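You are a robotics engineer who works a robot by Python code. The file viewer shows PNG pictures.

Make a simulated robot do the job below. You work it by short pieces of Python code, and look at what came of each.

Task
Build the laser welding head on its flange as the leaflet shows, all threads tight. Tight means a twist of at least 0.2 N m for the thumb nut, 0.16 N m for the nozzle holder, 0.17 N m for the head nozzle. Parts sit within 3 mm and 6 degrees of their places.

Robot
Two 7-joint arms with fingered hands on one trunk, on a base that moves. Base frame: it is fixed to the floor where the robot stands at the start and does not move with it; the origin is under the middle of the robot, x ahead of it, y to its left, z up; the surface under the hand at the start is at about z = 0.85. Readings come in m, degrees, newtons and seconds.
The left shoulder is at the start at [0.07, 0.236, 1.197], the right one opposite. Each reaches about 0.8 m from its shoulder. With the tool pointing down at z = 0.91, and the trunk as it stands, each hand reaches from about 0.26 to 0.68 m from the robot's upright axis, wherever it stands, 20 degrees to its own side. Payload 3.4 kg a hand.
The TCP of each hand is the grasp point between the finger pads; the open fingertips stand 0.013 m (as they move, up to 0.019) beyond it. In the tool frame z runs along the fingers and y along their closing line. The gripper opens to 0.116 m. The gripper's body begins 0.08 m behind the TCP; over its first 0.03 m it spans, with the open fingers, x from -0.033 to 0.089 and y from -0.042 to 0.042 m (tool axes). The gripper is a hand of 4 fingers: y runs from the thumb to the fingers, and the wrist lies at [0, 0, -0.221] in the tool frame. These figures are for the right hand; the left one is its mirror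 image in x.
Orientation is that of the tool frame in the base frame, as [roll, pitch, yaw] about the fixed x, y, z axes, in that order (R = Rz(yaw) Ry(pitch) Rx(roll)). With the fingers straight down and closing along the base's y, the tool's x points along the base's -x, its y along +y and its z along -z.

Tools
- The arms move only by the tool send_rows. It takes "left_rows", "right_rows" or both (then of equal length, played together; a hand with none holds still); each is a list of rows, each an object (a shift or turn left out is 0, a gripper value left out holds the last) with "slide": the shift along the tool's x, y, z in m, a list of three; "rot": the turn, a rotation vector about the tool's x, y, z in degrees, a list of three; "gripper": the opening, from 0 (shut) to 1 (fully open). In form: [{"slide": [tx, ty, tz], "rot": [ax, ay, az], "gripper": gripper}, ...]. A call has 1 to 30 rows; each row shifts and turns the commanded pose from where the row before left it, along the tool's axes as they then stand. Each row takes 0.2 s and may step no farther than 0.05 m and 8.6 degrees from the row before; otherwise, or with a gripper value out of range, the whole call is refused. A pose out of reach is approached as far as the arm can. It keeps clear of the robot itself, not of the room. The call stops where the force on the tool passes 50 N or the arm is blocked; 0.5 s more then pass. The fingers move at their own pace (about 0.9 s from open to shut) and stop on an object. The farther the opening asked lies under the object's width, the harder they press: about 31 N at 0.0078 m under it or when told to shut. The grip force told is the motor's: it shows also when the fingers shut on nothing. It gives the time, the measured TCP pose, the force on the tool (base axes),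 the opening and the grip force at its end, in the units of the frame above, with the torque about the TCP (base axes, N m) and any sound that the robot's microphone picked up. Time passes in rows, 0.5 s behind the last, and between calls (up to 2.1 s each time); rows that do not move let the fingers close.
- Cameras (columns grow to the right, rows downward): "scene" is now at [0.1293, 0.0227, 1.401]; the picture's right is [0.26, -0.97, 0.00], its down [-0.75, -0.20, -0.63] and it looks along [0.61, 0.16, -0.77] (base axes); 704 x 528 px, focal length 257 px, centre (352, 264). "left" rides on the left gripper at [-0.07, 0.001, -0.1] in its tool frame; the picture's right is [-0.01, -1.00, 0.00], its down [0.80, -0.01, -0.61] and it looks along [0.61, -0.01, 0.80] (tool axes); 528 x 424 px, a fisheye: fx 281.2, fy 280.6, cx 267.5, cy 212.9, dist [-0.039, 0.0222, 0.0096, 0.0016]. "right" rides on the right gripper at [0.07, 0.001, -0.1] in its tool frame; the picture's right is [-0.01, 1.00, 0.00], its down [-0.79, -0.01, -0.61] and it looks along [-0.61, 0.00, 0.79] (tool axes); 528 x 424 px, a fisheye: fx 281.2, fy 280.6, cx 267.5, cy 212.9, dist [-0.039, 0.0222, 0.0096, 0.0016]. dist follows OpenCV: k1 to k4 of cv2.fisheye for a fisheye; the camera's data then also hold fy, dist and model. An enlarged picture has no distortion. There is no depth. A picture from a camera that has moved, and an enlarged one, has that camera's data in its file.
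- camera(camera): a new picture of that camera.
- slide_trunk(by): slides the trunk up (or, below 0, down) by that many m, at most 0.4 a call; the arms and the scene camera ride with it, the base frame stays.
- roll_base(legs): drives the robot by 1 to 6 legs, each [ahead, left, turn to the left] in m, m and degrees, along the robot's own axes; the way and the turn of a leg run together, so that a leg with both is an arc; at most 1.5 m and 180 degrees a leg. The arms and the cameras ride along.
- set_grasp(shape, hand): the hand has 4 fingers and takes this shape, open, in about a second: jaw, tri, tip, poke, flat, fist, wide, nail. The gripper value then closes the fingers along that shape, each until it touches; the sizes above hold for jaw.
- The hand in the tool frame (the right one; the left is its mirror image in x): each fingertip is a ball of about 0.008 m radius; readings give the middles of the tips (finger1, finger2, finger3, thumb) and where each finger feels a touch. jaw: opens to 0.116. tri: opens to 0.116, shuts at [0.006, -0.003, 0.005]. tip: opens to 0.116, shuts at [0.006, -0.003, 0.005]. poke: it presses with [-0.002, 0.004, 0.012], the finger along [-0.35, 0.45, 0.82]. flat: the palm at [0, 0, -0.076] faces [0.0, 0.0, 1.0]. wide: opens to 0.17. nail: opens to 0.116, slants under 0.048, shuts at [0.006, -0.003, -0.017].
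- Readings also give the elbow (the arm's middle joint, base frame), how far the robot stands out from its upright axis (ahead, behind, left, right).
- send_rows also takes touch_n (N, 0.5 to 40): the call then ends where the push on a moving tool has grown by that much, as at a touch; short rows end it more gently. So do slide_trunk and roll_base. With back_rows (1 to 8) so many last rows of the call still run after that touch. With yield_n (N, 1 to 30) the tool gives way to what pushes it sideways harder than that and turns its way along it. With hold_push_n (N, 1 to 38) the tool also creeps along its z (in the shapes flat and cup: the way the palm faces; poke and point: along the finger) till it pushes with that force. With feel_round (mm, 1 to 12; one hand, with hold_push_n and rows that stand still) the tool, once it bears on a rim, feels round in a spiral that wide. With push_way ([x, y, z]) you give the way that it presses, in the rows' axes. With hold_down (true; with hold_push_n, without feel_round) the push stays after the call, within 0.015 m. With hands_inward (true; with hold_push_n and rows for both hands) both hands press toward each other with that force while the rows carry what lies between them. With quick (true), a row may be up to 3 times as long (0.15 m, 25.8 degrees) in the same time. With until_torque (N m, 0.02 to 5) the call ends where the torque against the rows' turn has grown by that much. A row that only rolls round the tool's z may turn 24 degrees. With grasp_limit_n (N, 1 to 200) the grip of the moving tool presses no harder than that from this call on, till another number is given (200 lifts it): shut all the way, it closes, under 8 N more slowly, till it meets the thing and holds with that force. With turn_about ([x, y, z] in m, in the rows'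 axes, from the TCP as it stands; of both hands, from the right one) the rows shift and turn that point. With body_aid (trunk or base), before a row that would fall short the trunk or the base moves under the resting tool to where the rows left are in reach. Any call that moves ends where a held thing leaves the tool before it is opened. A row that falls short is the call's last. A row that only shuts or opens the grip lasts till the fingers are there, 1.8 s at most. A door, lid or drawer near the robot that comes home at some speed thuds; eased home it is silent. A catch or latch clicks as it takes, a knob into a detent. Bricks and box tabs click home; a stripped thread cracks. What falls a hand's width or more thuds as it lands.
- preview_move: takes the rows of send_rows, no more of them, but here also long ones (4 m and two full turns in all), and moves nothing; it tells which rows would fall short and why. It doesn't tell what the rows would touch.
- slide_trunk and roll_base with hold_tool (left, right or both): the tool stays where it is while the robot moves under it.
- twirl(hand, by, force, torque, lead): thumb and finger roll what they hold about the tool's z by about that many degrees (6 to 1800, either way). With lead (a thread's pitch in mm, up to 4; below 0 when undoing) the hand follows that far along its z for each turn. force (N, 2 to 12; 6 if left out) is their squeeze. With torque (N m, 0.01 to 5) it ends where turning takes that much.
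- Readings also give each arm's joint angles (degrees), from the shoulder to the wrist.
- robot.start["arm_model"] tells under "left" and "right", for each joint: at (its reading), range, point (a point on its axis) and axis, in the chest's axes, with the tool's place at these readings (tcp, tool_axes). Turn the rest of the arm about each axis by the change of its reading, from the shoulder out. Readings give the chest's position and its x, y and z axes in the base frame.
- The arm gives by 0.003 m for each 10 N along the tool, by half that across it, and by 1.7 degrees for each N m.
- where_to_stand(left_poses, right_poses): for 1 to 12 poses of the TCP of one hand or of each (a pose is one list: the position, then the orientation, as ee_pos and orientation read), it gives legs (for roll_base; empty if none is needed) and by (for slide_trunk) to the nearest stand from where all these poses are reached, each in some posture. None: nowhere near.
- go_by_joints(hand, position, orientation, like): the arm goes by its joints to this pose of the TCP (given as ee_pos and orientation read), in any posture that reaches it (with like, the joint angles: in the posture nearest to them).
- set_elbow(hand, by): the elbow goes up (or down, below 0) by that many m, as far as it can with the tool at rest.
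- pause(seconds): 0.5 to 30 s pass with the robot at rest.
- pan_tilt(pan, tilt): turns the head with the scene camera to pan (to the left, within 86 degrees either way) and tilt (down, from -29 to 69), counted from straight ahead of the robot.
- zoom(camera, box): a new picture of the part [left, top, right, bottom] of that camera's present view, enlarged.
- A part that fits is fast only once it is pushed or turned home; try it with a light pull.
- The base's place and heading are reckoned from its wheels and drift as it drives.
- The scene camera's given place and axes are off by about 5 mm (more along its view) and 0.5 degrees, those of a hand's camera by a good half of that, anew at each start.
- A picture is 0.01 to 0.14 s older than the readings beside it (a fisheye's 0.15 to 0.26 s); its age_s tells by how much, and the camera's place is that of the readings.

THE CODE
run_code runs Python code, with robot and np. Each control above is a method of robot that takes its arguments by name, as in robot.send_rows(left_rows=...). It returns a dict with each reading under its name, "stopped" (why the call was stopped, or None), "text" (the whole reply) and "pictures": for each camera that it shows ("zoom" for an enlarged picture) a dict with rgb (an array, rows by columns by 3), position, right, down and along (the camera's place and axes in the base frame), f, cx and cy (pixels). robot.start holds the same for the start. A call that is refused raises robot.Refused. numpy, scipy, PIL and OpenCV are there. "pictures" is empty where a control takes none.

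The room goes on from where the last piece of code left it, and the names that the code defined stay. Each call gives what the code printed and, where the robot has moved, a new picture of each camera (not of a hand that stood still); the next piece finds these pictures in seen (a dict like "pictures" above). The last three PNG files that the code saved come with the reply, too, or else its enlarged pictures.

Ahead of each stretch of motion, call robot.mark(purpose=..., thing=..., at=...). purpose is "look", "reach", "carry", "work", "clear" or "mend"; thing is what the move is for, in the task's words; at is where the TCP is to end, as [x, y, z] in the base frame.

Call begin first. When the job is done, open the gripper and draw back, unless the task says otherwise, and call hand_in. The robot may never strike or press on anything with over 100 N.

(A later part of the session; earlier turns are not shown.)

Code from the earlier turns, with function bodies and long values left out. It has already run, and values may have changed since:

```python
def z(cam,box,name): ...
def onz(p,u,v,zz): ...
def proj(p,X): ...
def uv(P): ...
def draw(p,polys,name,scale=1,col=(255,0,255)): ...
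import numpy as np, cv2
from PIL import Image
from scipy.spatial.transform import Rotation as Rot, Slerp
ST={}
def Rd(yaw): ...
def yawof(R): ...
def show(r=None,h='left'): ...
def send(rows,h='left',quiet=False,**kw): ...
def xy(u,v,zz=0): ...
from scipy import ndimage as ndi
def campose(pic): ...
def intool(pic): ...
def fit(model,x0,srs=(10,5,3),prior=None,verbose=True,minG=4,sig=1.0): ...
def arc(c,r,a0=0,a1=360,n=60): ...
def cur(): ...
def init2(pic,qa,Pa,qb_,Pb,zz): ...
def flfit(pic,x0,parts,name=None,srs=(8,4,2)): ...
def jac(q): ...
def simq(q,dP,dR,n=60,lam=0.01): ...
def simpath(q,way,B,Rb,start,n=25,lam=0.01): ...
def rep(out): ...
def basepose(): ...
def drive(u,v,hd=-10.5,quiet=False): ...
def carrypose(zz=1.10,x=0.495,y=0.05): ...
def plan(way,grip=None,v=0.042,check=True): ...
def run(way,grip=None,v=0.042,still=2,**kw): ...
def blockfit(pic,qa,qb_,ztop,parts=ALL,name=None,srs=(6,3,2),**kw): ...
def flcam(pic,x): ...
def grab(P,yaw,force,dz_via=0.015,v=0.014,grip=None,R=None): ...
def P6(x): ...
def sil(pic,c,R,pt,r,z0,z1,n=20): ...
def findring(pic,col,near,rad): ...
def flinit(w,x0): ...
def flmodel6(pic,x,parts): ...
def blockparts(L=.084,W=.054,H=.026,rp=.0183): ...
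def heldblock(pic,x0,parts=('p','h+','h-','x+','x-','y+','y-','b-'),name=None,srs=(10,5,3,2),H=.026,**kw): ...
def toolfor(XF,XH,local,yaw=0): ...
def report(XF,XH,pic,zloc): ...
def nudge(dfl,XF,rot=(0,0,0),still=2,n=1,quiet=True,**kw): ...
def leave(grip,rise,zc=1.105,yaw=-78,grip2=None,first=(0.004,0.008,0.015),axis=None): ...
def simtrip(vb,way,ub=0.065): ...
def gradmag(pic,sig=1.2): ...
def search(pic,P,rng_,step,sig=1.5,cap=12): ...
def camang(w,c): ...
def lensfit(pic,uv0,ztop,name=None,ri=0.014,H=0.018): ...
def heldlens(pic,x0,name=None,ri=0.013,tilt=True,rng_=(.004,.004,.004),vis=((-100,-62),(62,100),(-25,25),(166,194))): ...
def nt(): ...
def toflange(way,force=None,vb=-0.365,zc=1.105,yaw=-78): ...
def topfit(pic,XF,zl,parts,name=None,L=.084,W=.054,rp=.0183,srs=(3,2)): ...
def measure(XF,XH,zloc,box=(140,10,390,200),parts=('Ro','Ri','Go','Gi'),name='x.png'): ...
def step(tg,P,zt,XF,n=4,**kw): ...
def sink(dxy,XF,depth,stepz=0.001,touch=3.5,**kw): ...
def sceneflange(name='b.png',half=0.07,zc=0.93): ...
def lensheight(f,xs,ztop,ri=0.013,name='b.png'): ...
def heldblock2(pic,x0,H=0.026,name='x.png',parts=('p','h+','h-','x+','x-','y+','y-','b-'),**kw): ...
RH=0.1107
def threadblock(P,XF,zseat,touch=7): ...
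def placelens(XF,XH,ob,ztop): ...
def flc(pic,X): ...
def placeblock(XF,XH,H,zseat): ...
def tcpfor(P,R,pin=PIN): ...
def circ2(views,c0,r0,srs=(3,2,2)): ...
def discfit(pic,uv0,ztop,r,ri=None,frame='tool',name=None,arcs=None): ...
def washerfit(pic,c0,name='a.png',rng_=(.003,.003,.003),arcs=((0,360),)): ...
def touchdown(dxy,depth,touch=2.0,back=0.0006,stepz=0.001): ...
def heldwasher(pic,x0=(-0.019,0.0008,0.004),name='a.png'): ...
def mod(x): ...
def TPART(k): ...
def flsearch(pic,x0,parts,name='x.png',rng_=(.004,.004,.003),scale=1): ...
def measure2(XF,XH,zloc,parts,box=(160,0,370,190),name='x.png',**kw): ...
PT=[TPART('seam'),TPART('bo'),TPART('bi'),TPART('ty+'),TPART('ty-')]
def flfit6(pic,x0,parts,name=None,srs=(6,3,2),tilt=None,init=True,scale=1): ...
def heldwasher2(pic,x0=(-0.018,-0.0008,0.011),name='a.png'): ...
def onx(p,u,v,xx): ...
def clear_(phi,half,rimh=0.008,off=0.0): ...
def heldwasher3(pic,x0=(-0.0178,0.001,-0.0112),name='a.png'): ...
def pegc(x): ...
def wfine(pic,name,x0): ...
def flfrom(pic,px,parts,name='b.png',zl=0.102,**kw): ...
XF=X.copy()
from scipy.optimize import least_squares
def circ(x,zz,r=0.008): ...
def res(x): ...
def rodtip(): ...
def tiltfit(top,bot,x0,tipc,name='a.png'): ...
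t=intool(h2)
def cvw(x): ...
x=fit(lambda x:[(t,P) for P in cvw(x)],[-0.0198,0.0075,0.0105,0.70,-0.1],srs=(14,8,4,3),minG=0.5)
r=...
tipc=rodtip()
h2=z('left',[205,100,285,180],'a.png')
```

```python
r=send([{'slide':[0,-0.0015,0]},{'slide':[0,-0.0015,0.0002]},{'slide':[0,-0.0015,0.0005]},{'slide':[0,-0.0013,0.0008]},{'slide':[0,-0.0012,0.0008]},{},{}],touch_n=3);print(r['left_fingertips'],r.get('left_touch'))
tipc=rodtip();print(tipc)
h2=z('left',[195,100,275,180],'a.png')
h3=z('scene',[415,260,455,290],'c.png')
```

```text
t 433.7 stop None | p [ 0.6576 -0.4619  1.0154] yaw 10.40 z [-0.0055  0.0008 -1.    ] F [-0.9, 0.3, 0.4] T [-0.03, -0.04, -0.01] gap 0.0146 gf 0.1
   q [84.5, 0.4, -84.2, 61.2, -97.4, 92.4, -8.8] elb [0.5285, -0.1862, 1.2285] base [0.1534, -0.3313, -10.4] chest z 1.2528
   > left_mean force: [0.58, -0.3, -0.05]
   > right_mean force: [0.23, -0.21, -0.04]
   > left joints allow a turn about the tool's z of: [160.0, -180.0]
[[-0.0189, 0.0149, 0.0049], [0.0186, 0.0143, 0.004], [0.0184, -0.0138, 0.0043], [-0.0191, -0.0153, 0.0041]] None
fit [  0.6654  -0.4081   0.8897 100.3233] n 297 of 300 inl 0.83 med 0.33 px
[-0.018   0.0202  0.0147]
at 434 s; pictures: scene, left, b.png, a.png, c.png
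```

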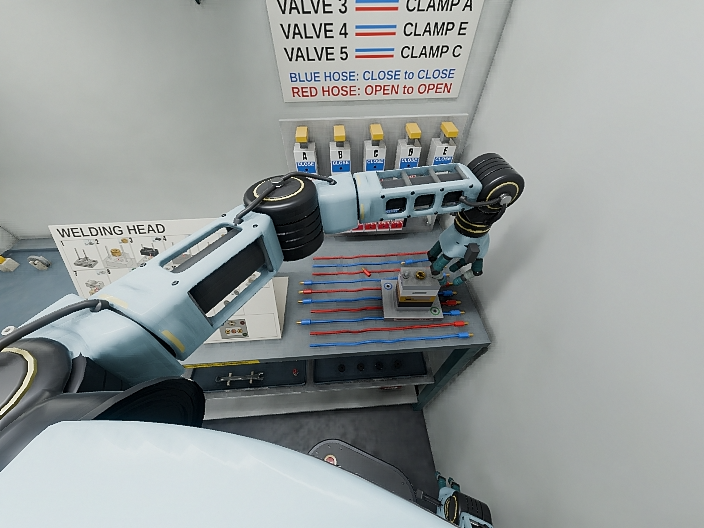

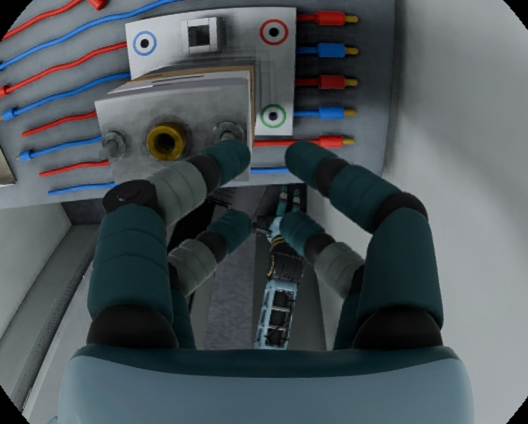

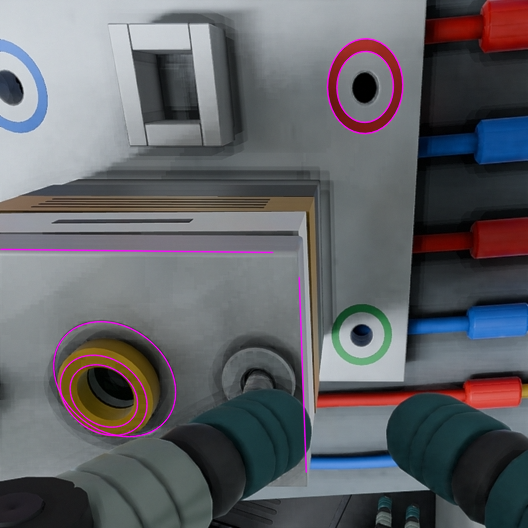

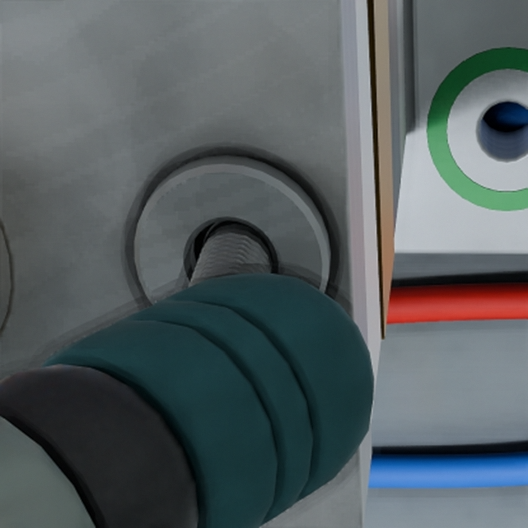

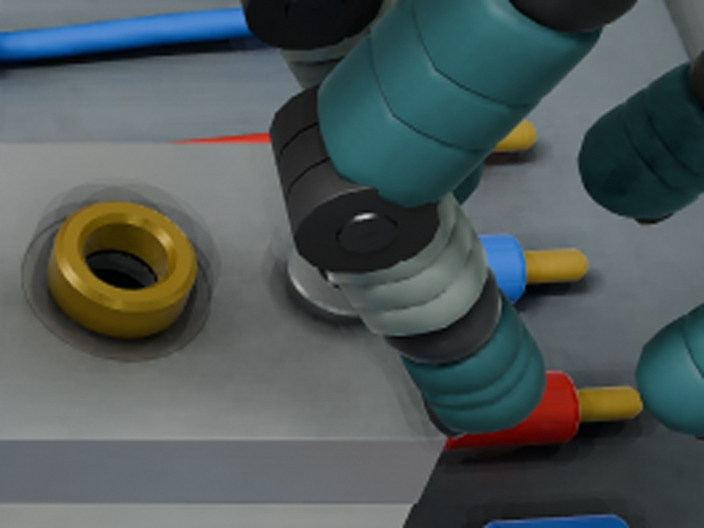

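```python
robot.mark(purpose='clear',thing='second washer',at=carrypose(1.11,0.49,0.05).tolist())
p,R=cur()
r=run([(p+[0,0,.04],R),(carrypose(1.11,0.49,0.05),Rd(-78))],grip=0.33,v=0.03)
h=z('left',[190,10,300,140],'a.png')
h2=z('scene',[370,240,460,330],'b.png')
```

```text
q end [ 92.  21. -79.  85. -89. 102. -93.] q2max 21 q1min 85 q4max 85 q5min -97 q6max 102 q7 -93..-9 elbow vmax -0.227 err 0.0000 leaf 0.265
   15 every row is in reach
t 437.2 stop None | p [ 0.6444 -0.3698  1.1114] yaw -78.10 z [ 0.0038 -0.001  -1.    ] F [0.4, 0.2, -0.2] T [0.02, 0.01, 0.03] gap 0.0384 gf 0.0
   q [92.0, 20.5, -78.4, 85.4, -89.3, 102.3, -92.5] elb [0.5379, -0.0908, 1.265] base [0.1534, -0.3313, -10.4] chest z 1.2528
   > left_mean force: [0.0, 0.25, 0.06]
   > right_mean force: [-0.15, -0.15, -0.57]
   > left joints allow a turn about the tool's z of: [70.0, -260.0]
   cam-pose [ 0.6422 -0.369   1.1113] yaw -77.94 z [ 0.0019 -0.0035 -1.    ]
at 437 s; pictures: scene, left, a.png, b.png
```

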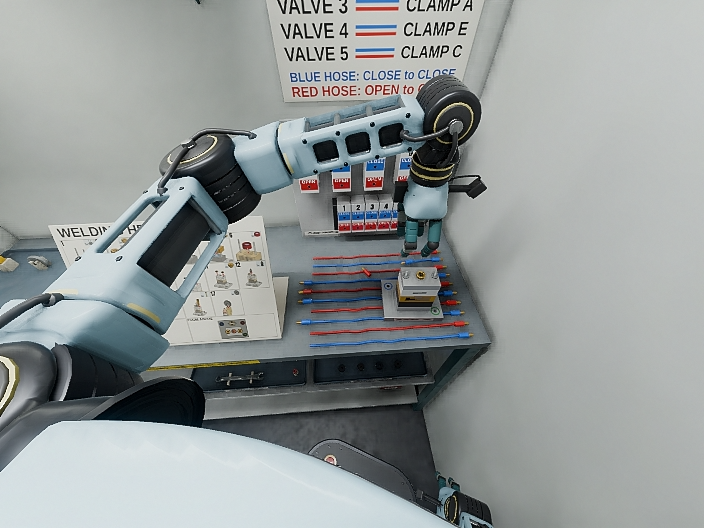

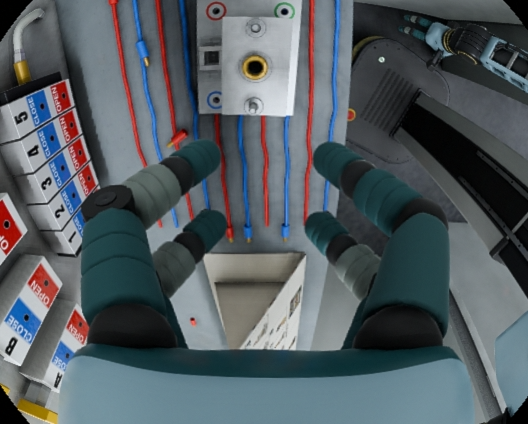

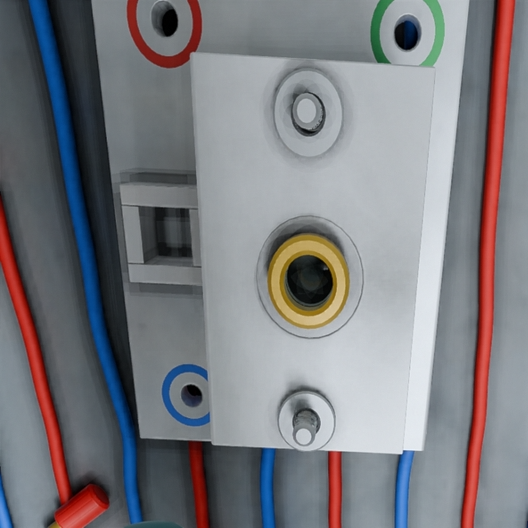

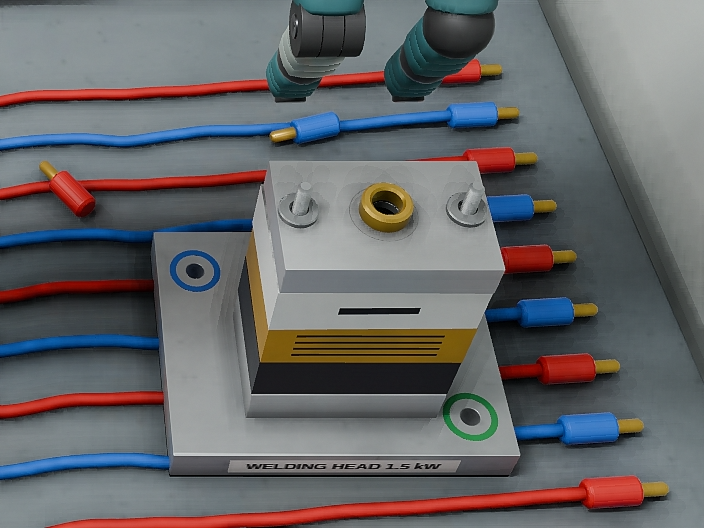

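```python
N1=xy(0.545,0.2786,0.866);R=Rd(-70);T=tcpfor(N1,R,np.array([-0.019,0.001,0.005]))
robot.mark(purpose='reach',thing='first thumb nut',at=T.tolist())
r=drive(0.055,0.03)
way=[(xy(0.53,0.27,1.07),R),(T+[0,0,.11],R),(T+[0,0,.04],R)]
rows,ok=plan(way)
```

```text
base [0.0608 0.037 ] -10.5 stop None t 440.1 []
  q end [  72.  100.  -96.  118.  -99.   67. -130.] q2max 105 q1min 72 q4max 128 q5min -99 q6max 102 q7 -132..-91 elbow vmax 0.481 err 0.0000 leaf 0.013
   16 every row is in reach
at 440 s; pictures: scene, right, left
```

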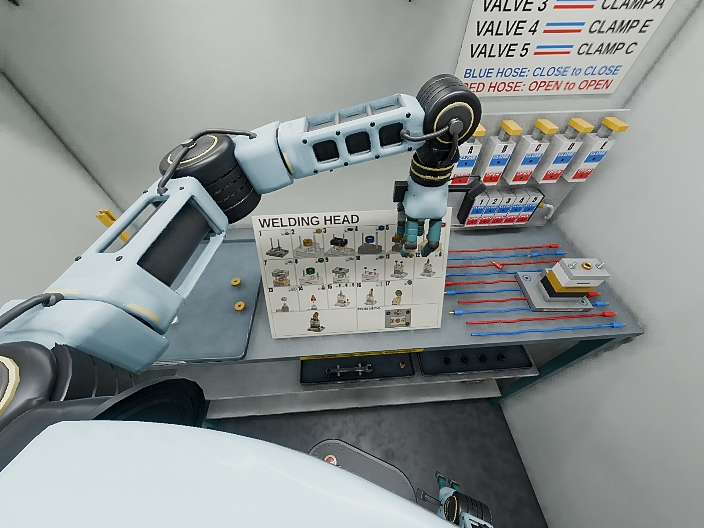

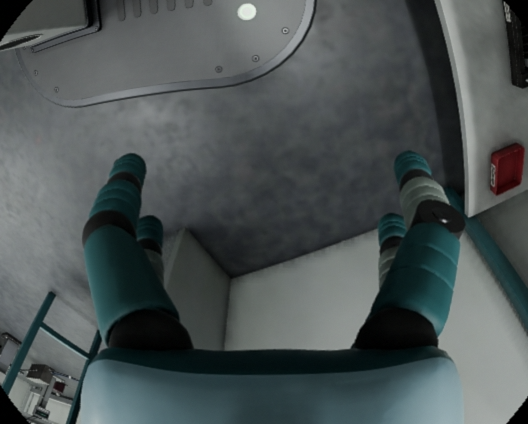

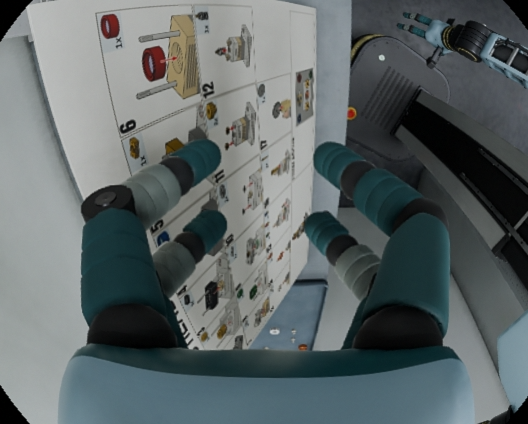

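```python
for yw in (-45,-30):
    R=Rd(yw);T=tcpfor(N1,R,np.array([-0.019,0.001,0.005]))
    way=[(xy(0.52,0.27,1.07),R),(T+[0,0,.11],R),(T+[0,0,.04],R),(T,R)];rows,ok=plan(way)
h=z('scene',[350,250,450,305],'a.png')
h=z('scene',[265,275,365,340],'b.png')
h2=z('scene',[210,265,270,320],'c.png')
print(uv(onz(h2,345,398,0.871)))
```

```text
q end [  69.   97. -101.  116. -103.   60. -102.] q2max 106 q1min 69 q4max 130 q5min -103 q6max 102 q7 -106..-82 elbow vmax 0.483 err 0.0000 leaf 0.010
   17 every row is in reach
  q end [  69.   97. -101.  117. -103.   60.  -86.] q2max 106 q1min 69 q4max 130 q5min -103 q6max 102 q7 -90..-75 elbow vmax 0.483 err 0.0000 leaf 0.017
   17 every row is in reach
[0.5484 0.2829 0.871 ]
at 440 s; pictures: scene, a.png, b.png, c.png
```

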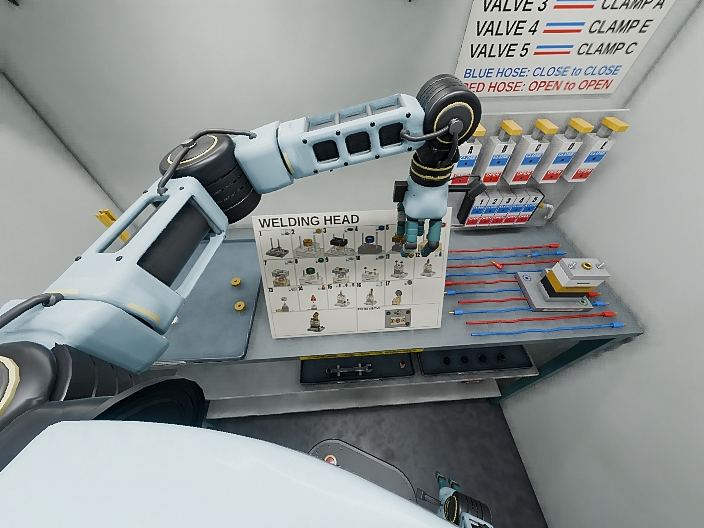

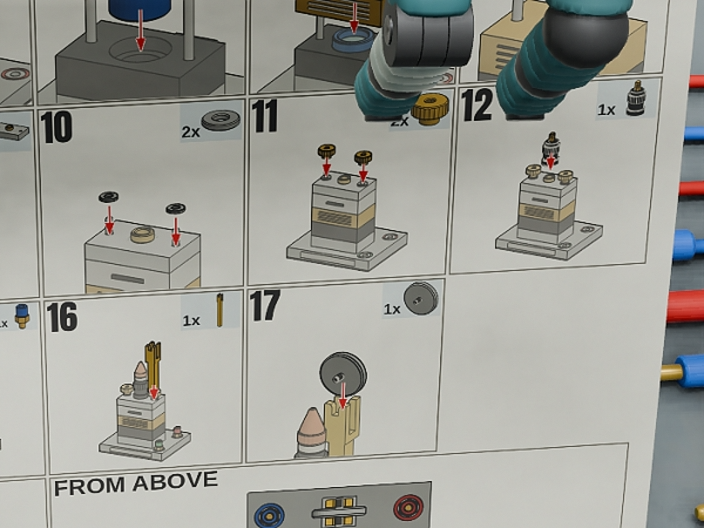

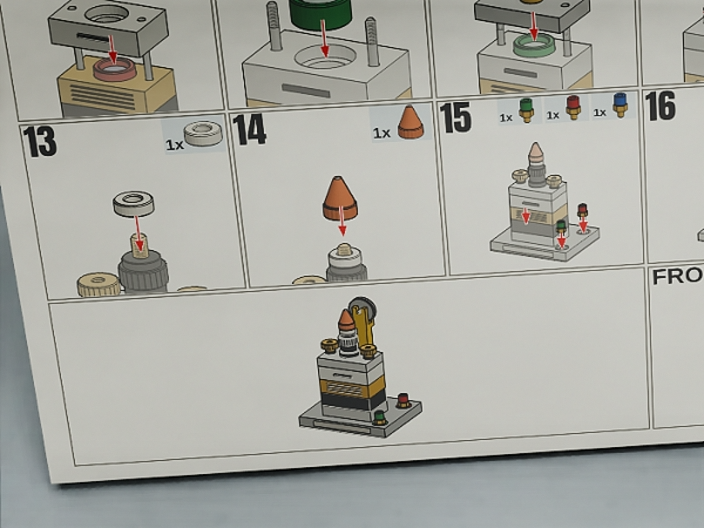

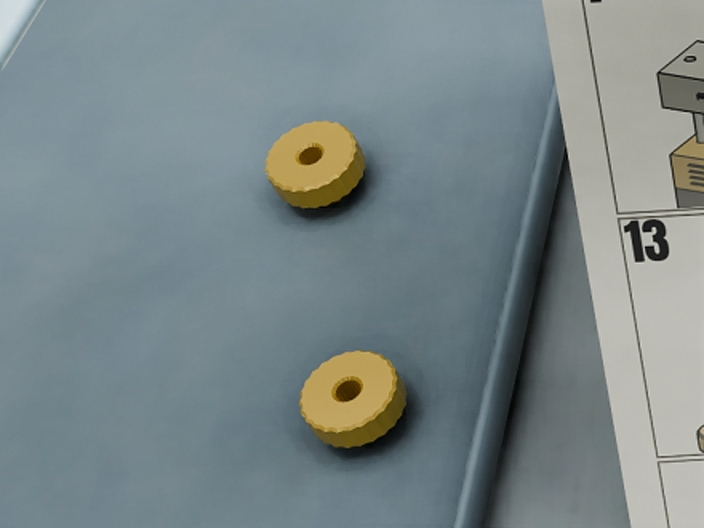

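```python
R=Rd(-30);T=tcpfor(N1,R,np.array([-0.019,0.001,0.005]))
r=run([(xy(0.52,0.275,1.07),R),(T+[0,0,.11],R),(T+[0,0,.036],R)],grip=0.33)
h=z('left',[215,75,325,185],'a.png');t=intool(h);pc,Rc=campose(h);print(Rc.T@(N1+[0,0,0.005]-pc))
```

```text
q end [  72.  100.  -98.  120. -101.   66.  -88.] q2max 107 q1min 72 q4max 130 q5min -101 q6max 102 q7 -90..-76 elbow vmax 0.484 err 0.0000 leaf 0.017
   16 every row is in reach
t 444.6 stop None | p [0.4392 0.4178 0.9092] yaw -30.10 z [-0.0021  0.0033 -1.    ] F [0.7, 0.2, -0.2] T [0.01, -0.01, 0.04] gap 0.0384 gf 0.0
   q [67.5, 100.0, -93.5, 120.3, -100.4, 66.1, -87.3] elb [0.1912, 0.5413, 1.2592] base [0.0491, 0.0515, -10.5] chest z 1.2546
   > left_mean force: [0.43, 0.07, -0.22]
   > right_mean force: [-0.01, -0.17, 0.17]
   > left joints allow a turn about the tool's z of: [80.0, -260.0]
   cam-pose [0.4395 0.4176 0.9094] yaw -30.09 z [ 0.0006  0.0006 -1.    ]
[-0.0165  0.001   0.0384]
at 445 s; pictures: scene, left, a.png
```

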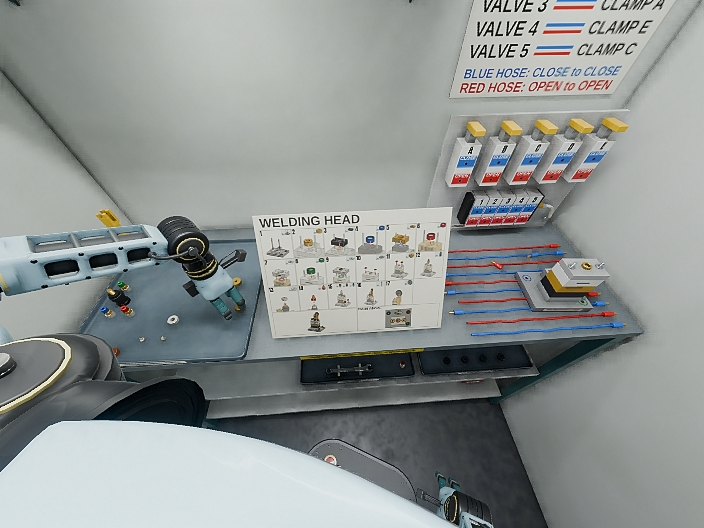

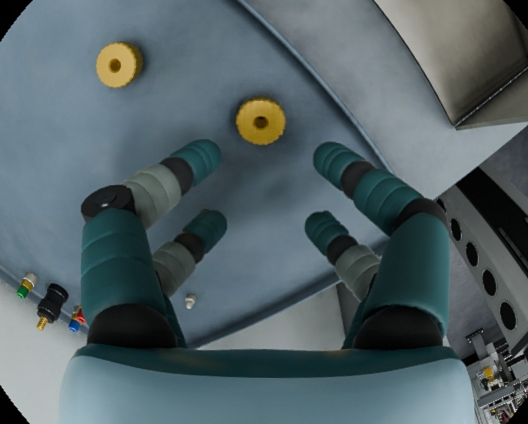

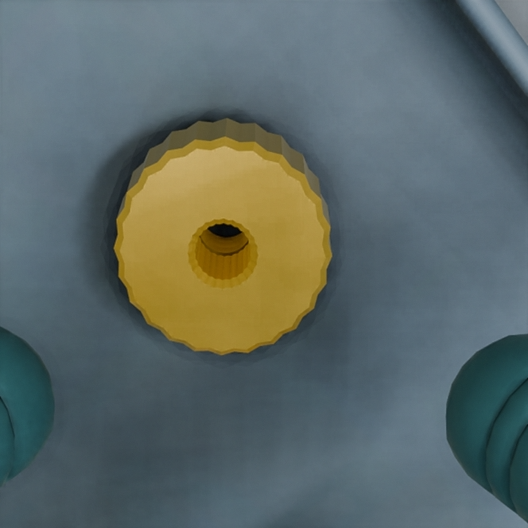

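```python
def nutc(x,tilt=(0,0),side=True):
    Rw=Rot.from_rotvec([tilt[0],tilt[1],0]).as_matrix();c=np.array(x[:3])
    L=[arc([0,0,0],x[3],n=48),arc([0,0,0],x[4],n=48)]
    if side: L+=[arc([0,0,x[5]],x[6],130,230,30)]
    return [P@Rw.T+c for P in L]
zt=pc[2]-0.871;c0=onz(t,223,253,zt);print(c0)
x=fit(lambda y:[(t,P) for P in nutc([y[0],y[1],zt,*y[2:4],y[4],y[2]+0.0007])],[c0[0],c0[1],0.012,0.0041,0.009],srs=(6,4,3),minG=0.7)
xn=[x[0],x[1],zt,x[2],x[3],x[4],x[2]+0.0007];draw(t,nutc(xn),'a.png',1);print(np.array(xn));hN1=h
```

```text
[-0.0227  0.0043  0.0384]
fit [-0.0222  0.0044  0.0123  0.0039  0.0097] n 126 of 126 inl 0.57 med 0.89 px
[-0.0222  0.0044  0.0384  0.0124  0.0039  0.0097  0.0131]
at 445 s; pictures: a.png
```

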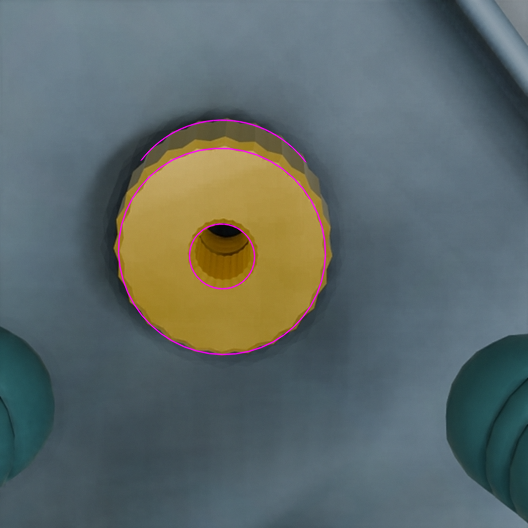

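```python
def goldmask(pic,seed):
    im=cv2.GaussianBlur(pic['rgb'].astype(np.float32),(0,0),1.0);m=(im[...,0]-im[...,2])>0.12*(im.sum(2)/3+20)
    lab,n=ndi.label(m);k=lab[int(seed[1]),int(seed[0])];return ndi.binary_fill_holes(lab==k)
def hullpts(m):
    cs,_=cv2.findContours(m.astype(np.uint8),cv2.RETR_EXTERNAL,cv2.CHAIN_APPROX_NONE);c=max(cs,key=len)
    return cv2.convexHull(c)[:,0,:].astype(float)+0.5
def sdist(t,P,pts):
    q=proj(t,P).astype(np.float32);H=cv2.convexHull(q)
    return np.array([cv2.pointPolygonTest(H,(float(a),float(b)),True) for a,b in pts])
def cylP(c,r,z0,z1,tilt=(0,0)):
    Rw=Rot.from_rotvec([tilt[0],tilt[1],0]).as_matrix()
    return np.concatenate([arc([0,0,z0],r,n=90),arc([0,0,z1],r,n=90)])@Rw.T+np.array(c)
m=goldmask(h,(160,250));pts=hullpts(m)
s=least_squares(lambda y:sdist(t,cylP([y[0],y[1],zt],y[2],0.0007,y[3]),pts),[-0.0225,0.0044,0.013,0.009],x_scale=0.001,diff_step=None,loss='soft_l1',jac=lambda y:np.stack([(sdist(t,cylP([*(y+d)[:2],zt],(y+d)[2],0.0007,(y+d)[3]),pts)-sdist(t,cylP([y[0],y[1],zt],y[2],0.0007,y[3]),pts))/5e-5 for d in np.eye(4)*5e-5],1))
print(s.x,s.cost,len(pts));y=s.x
draw(t,[arc([y[0],y[1],zt+0.0007],y[2]),arc([y[0],y[1],zt+y[3]],y[2]),arc([y[0],y[1],zt],0.0041)],'a.png',1)
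```

```text
[-0.0225  0.0043  0.0131  0.009 ] 5.9018269374809265 40
at 445 s; pictures: a.png
```

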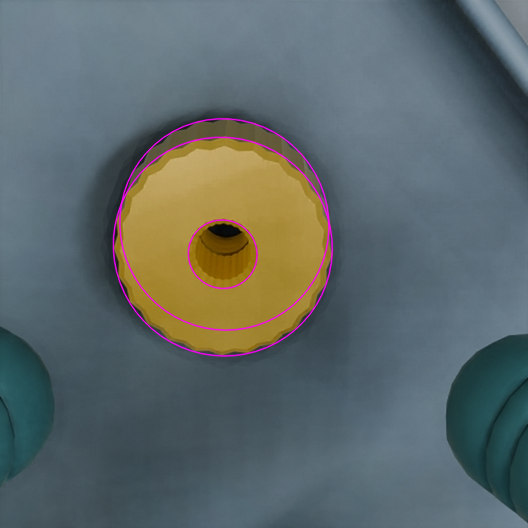

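```python
def nutfit(pic,c0,name='a.png',seed=None,zfix=None,tilt=(0,0),keep=None):
    t=intool(pic)
    seed=proj(t,np.array([[c0[0]-0.008,c0[1],c0[2]]]))[0] if seed is None else seed
    pts=hullpts(goldmask(pic,seed))
    if keep is not None: pts=pts[keep(pts)]
    f=lambda y:np.append(sdist(t,cylP(y,0.013,0.0007,0.0091,tilt),pts),(y[2]-c0[2])/(0.0002 if zfix else 0.003))
    s=least_squares(f,np.array(c0,float),x_scale=0.001,loss='soft_l1',jac=lambda y:np.stack([(f(y+d)-f(y))/5e-5 for d in np.eye(3)*5e-5],1));y=s.x
    draw(t,[arc(y+[0,0,0.0007],.013),arc(y+[0,0,0.0091],.013),arc(y,0.0041)],name,1);print('nut',y,'cost %.1f'%s.cost,len(pts));return y
y=nutfit(h,[-0.0227,0.0043,0.038])
d=y-np.array([-0.019,0.0009,0.0012])
r=send([{'slide':[d[0]*.6,d[1]*.6,0.007]},{'slide':[d[0]*.4,d[1]*.4,0.011]},{'slide':[0,0,0.010]},{'slide':[0,0,d[2]-0.031]},{'slide':[0,0,0.003]},{},{}]);print(r.get('left_touch'))
h=z('left',[210,100,325,215],'a.png');y=nutfit(h,[-0.019,0.001,0.0012]);print(campose(h)[0])
```

```text
nut [-0.0228  0.0043  0.0373] cost 6.0 40
t 446.1 stop None | p [0.4418 0.4201 0.8716] yaw -30.10 z [-0.0021  0.0033 -1.    ] F [-0.2, 0.1, 0.8] T [0.01, 0.01, 0.02] gap 0.0384 gf 0.1
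   q [64.1, 95.7, -96.3, 115.6, -102.9, 60.4, -86.3] elb [0.2084, 0.5364, 1.2488] base [0.0491, 0.0515, -10.5] chest z 1.2546
   > left_mean force: [-0.28, 0.1, -0.1]
   > right_mean force: [-0.16, 0.38, 0.29]
   > left joints allow a turn about the tool's z of: [80.0, -260.0]
None
nut [-0.0198  0.0013  0.0002] cost 4.2 37
[0.4422 0.4196 0.8713]
at 446 s; pictures: scene, left, a.png
```

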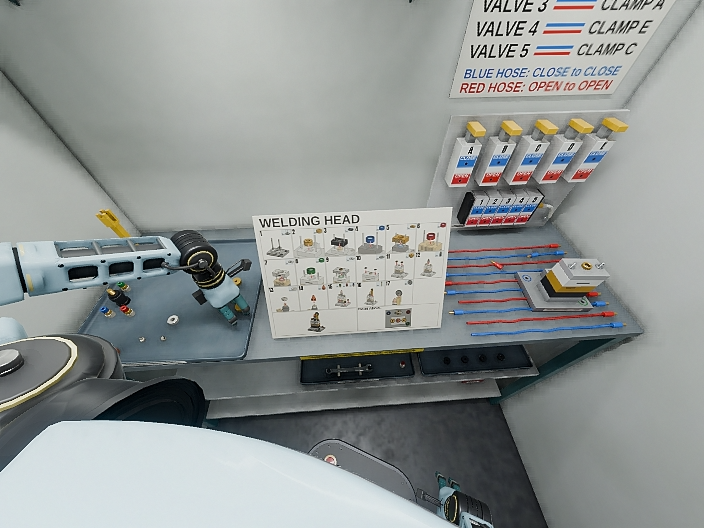

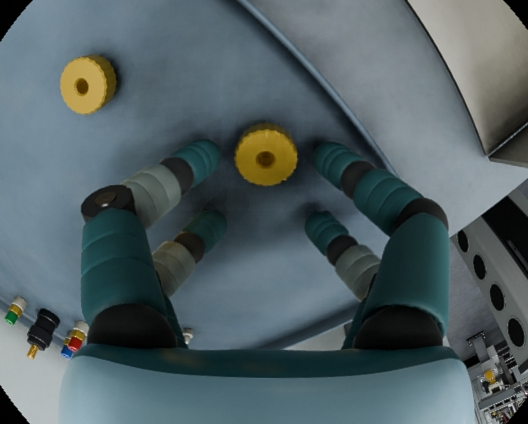

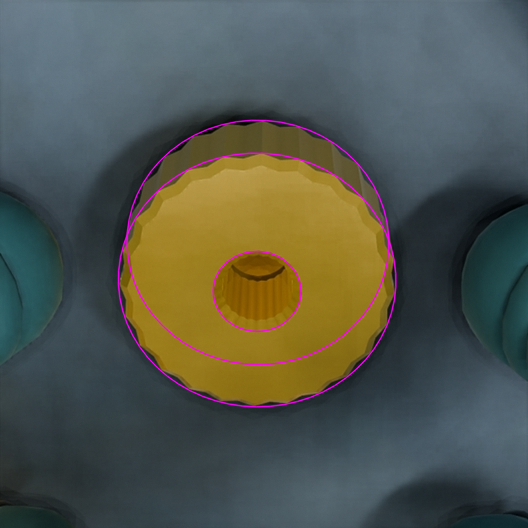

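```python
r=send([{'slide':[-0.0005,0,0]},{'gripper':0.0},{},{},{}],grasp_limit_n=12);print(r['left_fingertips'],r.get('left_touch'))
robot.mark(purpose='carry',thing='first thumb nut',at=(P6(XF)[0]+P6(XF)[1]@np.array([0.052,0,0.125])).tolist())
r=send([{'slide':[0,0,-d]} for d in (0.003,0.007,0.010,0.008)]+[{},{}]);print(r['left_fingertips'],r.get('left_touch'))
h=z('left',[210,100,325,215],'a.png');y=nutfit(h,[-0.019,0.001,0.0005],name='b.png')
```

```text
t 448.3 stop None | p [0.4426 0.4191 0.8722] yaw -30.10 z [-0.0006  0.0024 -1.    ] F [0.2, 0.0, 0.0] T [0.0, 0.0, -0.01] gap 0.0164 gf 12.1
   q [64.1, 95.6, -96.3, 115.7, -103.0, 60.4, -86.2] elb [0.2108, 0.538, 1.2474] base [0.0491, 0.0515, -10.5] chest z 1.2546
   > left_mean force: [-0.06, 0.35, 0.21]
   > left_touch: [[-0.0186, 0.0136, 0.0045], -, -, [-0.0179, -0.0126, 0.0043]]
   > right_mean force: [0.11, -0.02, -0.12]
   > left joints allow a turn about the tool's z of: [80.0, -250.0]
[[-0.019, 0.0187, 0.0036], [0.0188, 0.0058, 0.0029], [0.0183, -0.0049, 0.0037], [-0.0183, -0.0189, 0.0032]] [[-0.0186, 0.0136, 0.0045], None, None, [-0.0179, -0.0126, 0.0043]]
t 449.8 stop None | p [0.4415 0.419  0.9001] yaw -30.10 z [-0.0004  0.0063 -1.    ] F [0.3, 0.6, 0.0] T [0.04, 0.02, 0.0] gap 0.0156 gf 12.0
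   q [65.7, 98.7, -93.1, 118.8, -100.8, 64.7, -87.1] elb [0.1975, 0.5396, 1.2557] base [0.0491, 0.0515, -10.5] chest z 1.2546
   > left_mean force: [-0.23, -0.45, -0.22]
   > left_touch: [[-0.0186, 0.0127, 0.0041], -, -, [-0.0174, -0.0137, 0.0044]]
   > right_mean force: [-0.12, -0.06, 0.03]
   > left joints allow a turn about the tool's z of: [80.0, -260.0]
[[-0.019, 0.0187, 0.0036], [0.0195, 0.0048, 0.0026], [0.0192, -0.0052, 0.0029], [-0.0183, -0.0189, 0.0032]] [[-0.0186, 0.0127, 0.0041], None, None, [-0.0174, -0.0137, 0.0044]]
nut [-0.0185  0.0005 -0.    ] cost 5.9 34
at 450 s; pictures: scene, left, a.png, b.png
```

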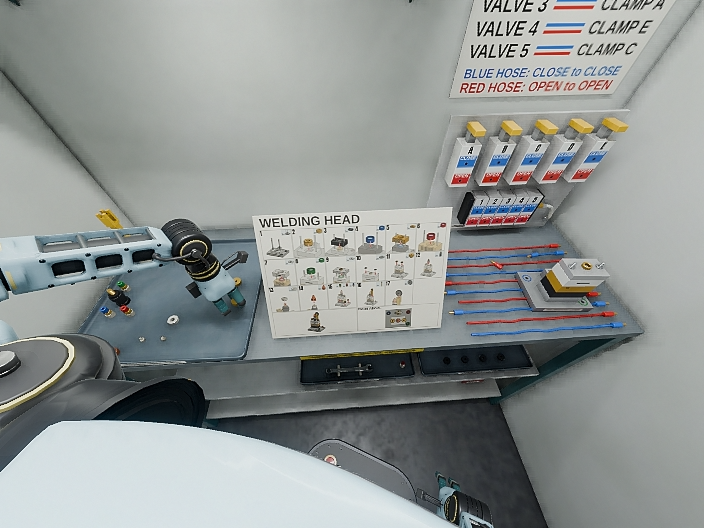

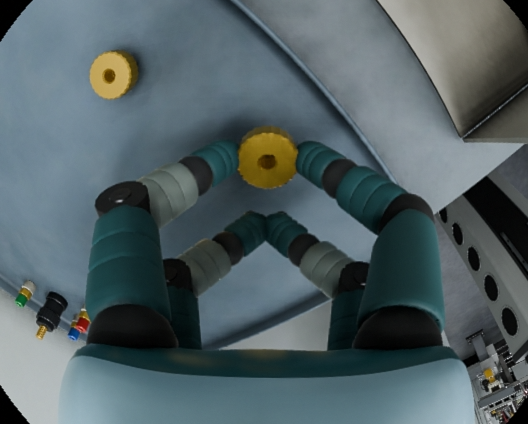

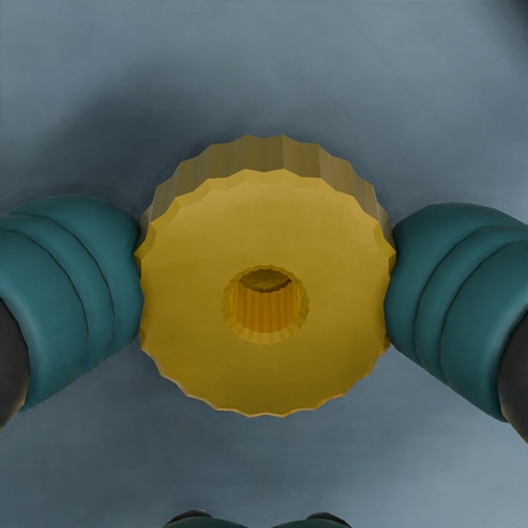

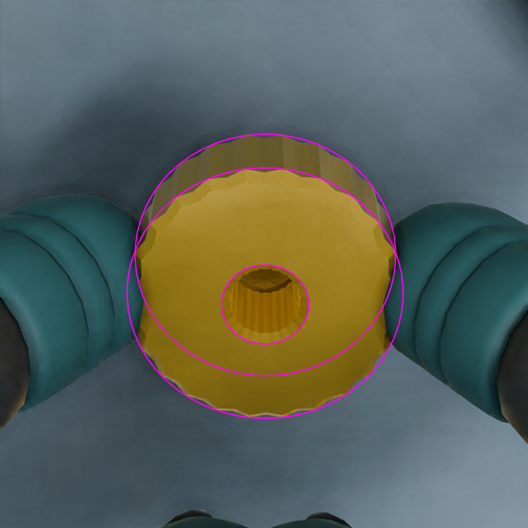

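```python
yN=y.copy();hN=h
p,R=cur()
r=run([(p+[0,0,.07],R),(xy(0.515,0.27,1.075),Rd(-35)),(carrypose(1.11,0.49,0.05),Rd(-78))],v=0.036,still=0)
if r and not r['stopped']:
    r=drive(0.06,-0.365);show(r)
print(ST['left_fingertips'],ST['left_touch'])
h=z('left',[210,100,325,215],'a.png');y=nutfit(h,yN,name='a.png')
hB=z('left',[170,0,340,140],'b.png')
```

```text
q end [ 92.  21. -79.  85. -89. 102. -93.] q2max 106 q1min 66 q4max 130 q5min -100 q6max 104 q7 -93..-78 elbow vmax 0.482 err 0.0000 leaf 0.014
   19 every row is in reach
t 454.8 stop None | p [0.5433 0.0129 1.1079] yaw -77.80 z [-0.0004  0.0017 -1.    ] F [0.1, -0.5, -0.7] T [-0.03, 0.0, 0.02] gap 0.0156 gf 12.7
   q [91.1, 20.8, -77.8, 84.8, -90.3, 102.7, -93.3] elb [0.4342, 0.2911, 1.2649] base [0.0491, 0.0515, -10.5] chest z 1.2544
   > left_touch: [[-0.0192, 0.013, 0.0031], -, -, [-0.0179, -0.0128, 0.0037]]
   > left joints allow a turn about the tool's z of: [70.0, -260.0]
   cam-pose [0.5434 0.0118 1.1086] yaw -77.75 z [-0.0012 -0.0002 -1.    ]
base [ 0.0541 -0.3698] -10.7 stop None t 457.8 []
t 457.8 stop None | p [ 0.6426 -0.3815  1.1088] yaw -78.10 z [-0.0007  0.0034 -1.    ] F [0.1, -0.2, -0.2] T [0.03, 0.0, 0.0] gap 0.0166 gf 12.1
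   q [91.0, 20.8, -77.8, 84.7, -90.3, 102.7, -93.4] elb [0.5325, -0.1038, 1.2684] base [0.148, -0.3432, -10.7] chest z 1.254
   > left_touch: [[-0.0183, 0.0131, 0.0052], -, -, [-0.0185, -0.0118, 0.004]]
[[-0.0187, 0.0184, 0.0046], [0.0195, 0.0048, 0.0026], [0.0192, -0.0052, 0.0029], [-0.0189, -0.0163, 0.0023]] [[-0.0183, 0.0131, 0.0052], None, None, [-0.0185, -0.0118, 0.004]]
nut [-0.0186  0.0012 -0.0001] cost 224.6 25
at 458 s; pictures: scene, right, left, a.png, b.png
```

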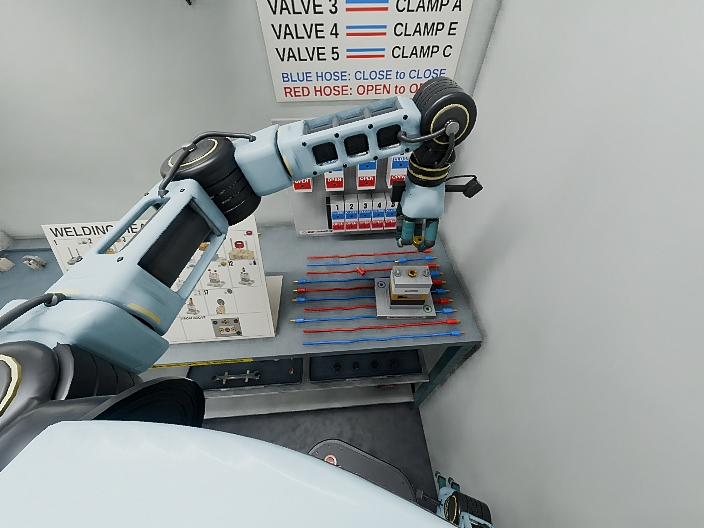

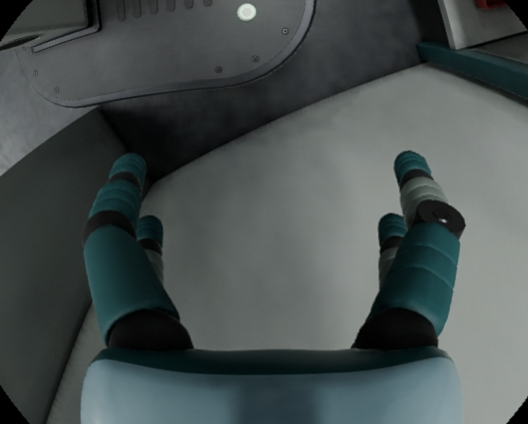

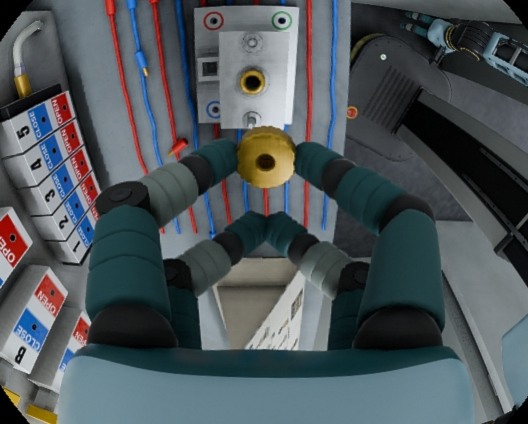

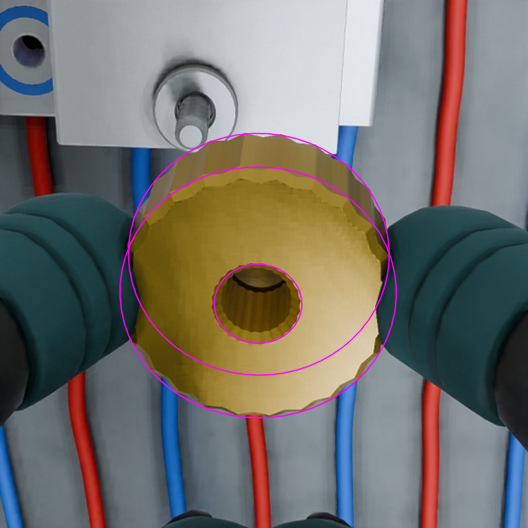

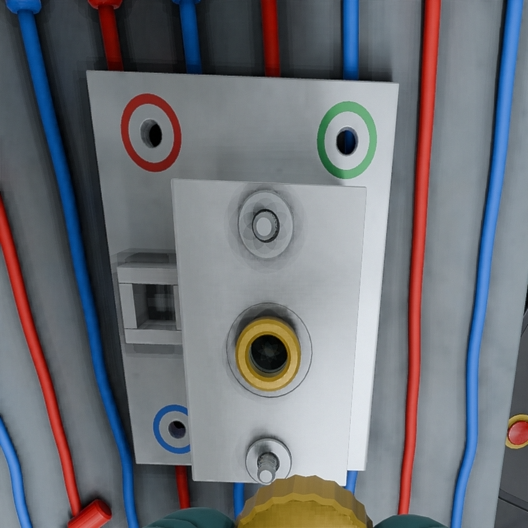

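```python
X=flfrom(hB,(268,354),PT+['Ro','Ri','Gi',('tip',-1),('tip',1)],rng_=(.003,.003,.003));print(X);XF=X.copy()
XHn=np.array([-0.0186,0.0012,0.0,0,0,0]);HN=0.0175
T,R=toolfor(XF,XHn,[0.033,0,RH+HN+0.010],yaw=0);print(T,yawof(R))
r=run([(T+[0,0,.025],R),(T,R)],v=0.02);print(r['left_fingertips'])
X,P,e,h=measure2(XF,XHn,HN,PT+['Ro','Ri',('tip',-1)],box=(170,0,350,180),name='b.png');print(X)
h2=z('left',[210,100,325,215],'a.png')
h3=z('scene',[380,245,440,290],'c.png')
```

```text
fit [  0.6603  -0.4069   0.8887 100.6208] n 388 of 388 inl 0.76 med 0.44 px
[  0.6603  -0.407    0.8887 100.6208   0.       0.    ]
[ 0.6496 -0.3565  1.0269] -79.37923928599288
  q end [ 84.  27. -83.  89. -96.  94. -97.] q2max 27 q1min 84 q4max 89 q5min -96 q6max 102 q7 -97..-94 elbow vmax -0.211 err 0.0000 leaf 0.241
   7 every row is in reach
t 459.7 stop None | p [ 0.6507 -0.3529  1.0273] yaw -79.10 z [-0.0027  0.0048 -1.    ] F [0.7, -0.3, -0.9] T [-0.01, -0.02, 0.02] gap 0.0166 gf 12.2
   q [83.9, 26.8, -81.8, 89.0, -95.7, 95.4, -96.9] elb [0.5294, -0.0732, 1.2254] base [0.148, -0.3432, -10.7] chest z 1.2484
   > left_mean force: [0.19, -0.23, -0.88]
   > left_touch: [[-0.0193, 0.0128, 0.0045], -, -, [-0.0187, -0.0116, 0.0042]]
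   > right_mean force: [-0.55, 0.16, -0.43]
   > left joints allow a turn about the tool's z of: [70.0, -270.0]
   cam-pose [ 0.6503 -0.3533  1.0279] yaw -79.15 z [-0.0025  0.0024 -1.    ]
[[-0.0187, 0.0184, 0.0046], [0.0195, 0.0048, 0.0026], [0.0192, -0.0052, 0.0029], [-0.0189, -0.0163, 0.0023]]
fit [  0.6599  -0.4062   0.8895 100.7519] n 271 of 324 inl 0.79 med 0.29 px
  part in flange frame (mm) [ 35.23  -1.67 120.88] rot [ 0.12 -0.17  0.1 ]
[  0.6598  -0.4062   0.8895 100.7519   0.       0.    ]
at 460 s; pictures: scene, left, b.png, a.png, c.png
```

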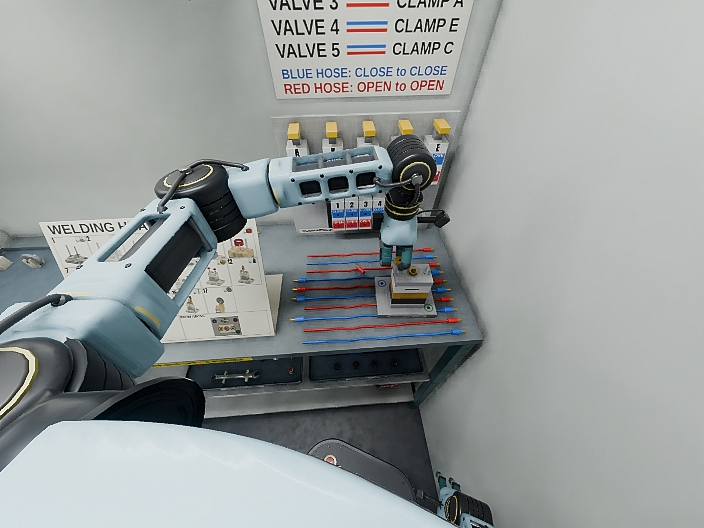

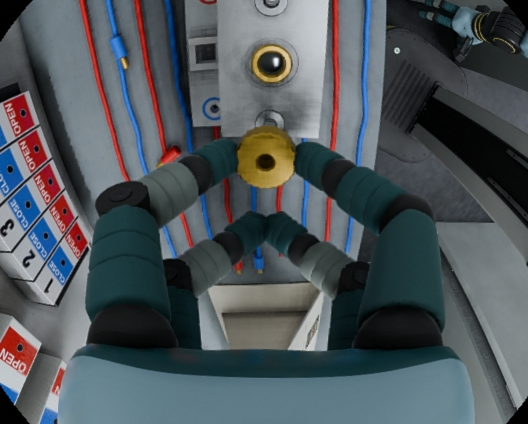

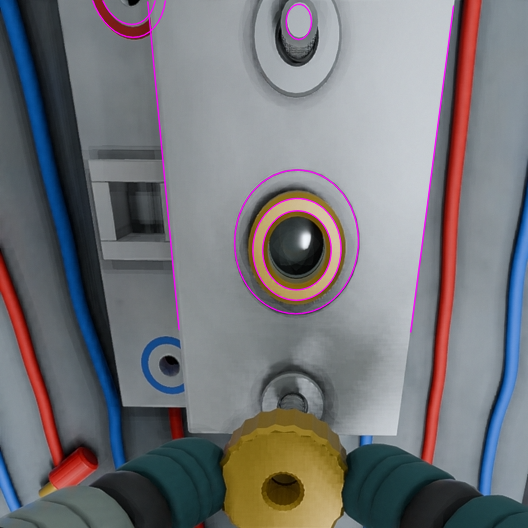

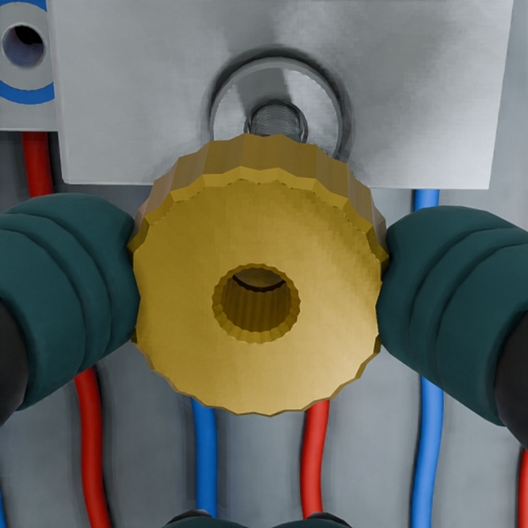

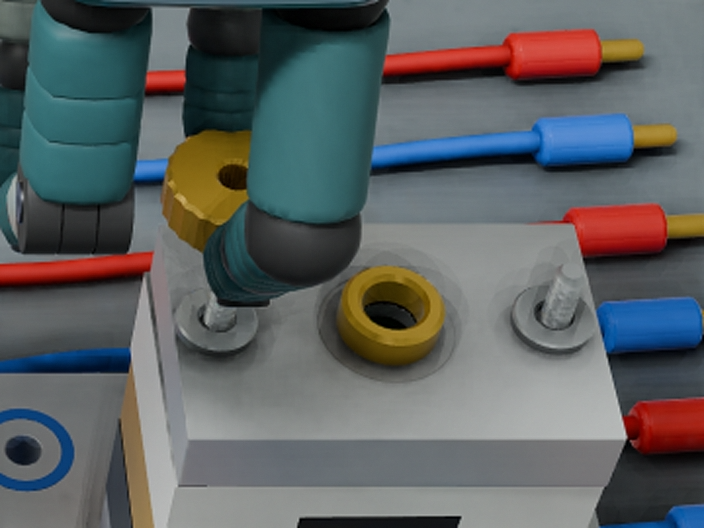

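```python
XF=X.copy();XHn[1]=0.0013
r=step((0.033+0.0003,-0.0002),P,RH+0.002,XF,n=3)
X,P,e,h=measure2(XF,XHn,HN,PT,box=(170,0,350,180),name='b.png');print(X)
h2=z('left',[210,100,325,215],'a.png')
```

```text
fit [  0.6591  -0.4071   0.8879 100.6625] n 220 of 220 inl 0.90 med 0.24 px
  part in flange frame (mm) [ 32.06   0.05 113.22] rot [ 0.03 -0.13  0.34]
[  0.6591  -0.4071   0.8879 100.6625   0.       0.    ]
at 461 s; pictures: scene, left, b.png, a.png
```

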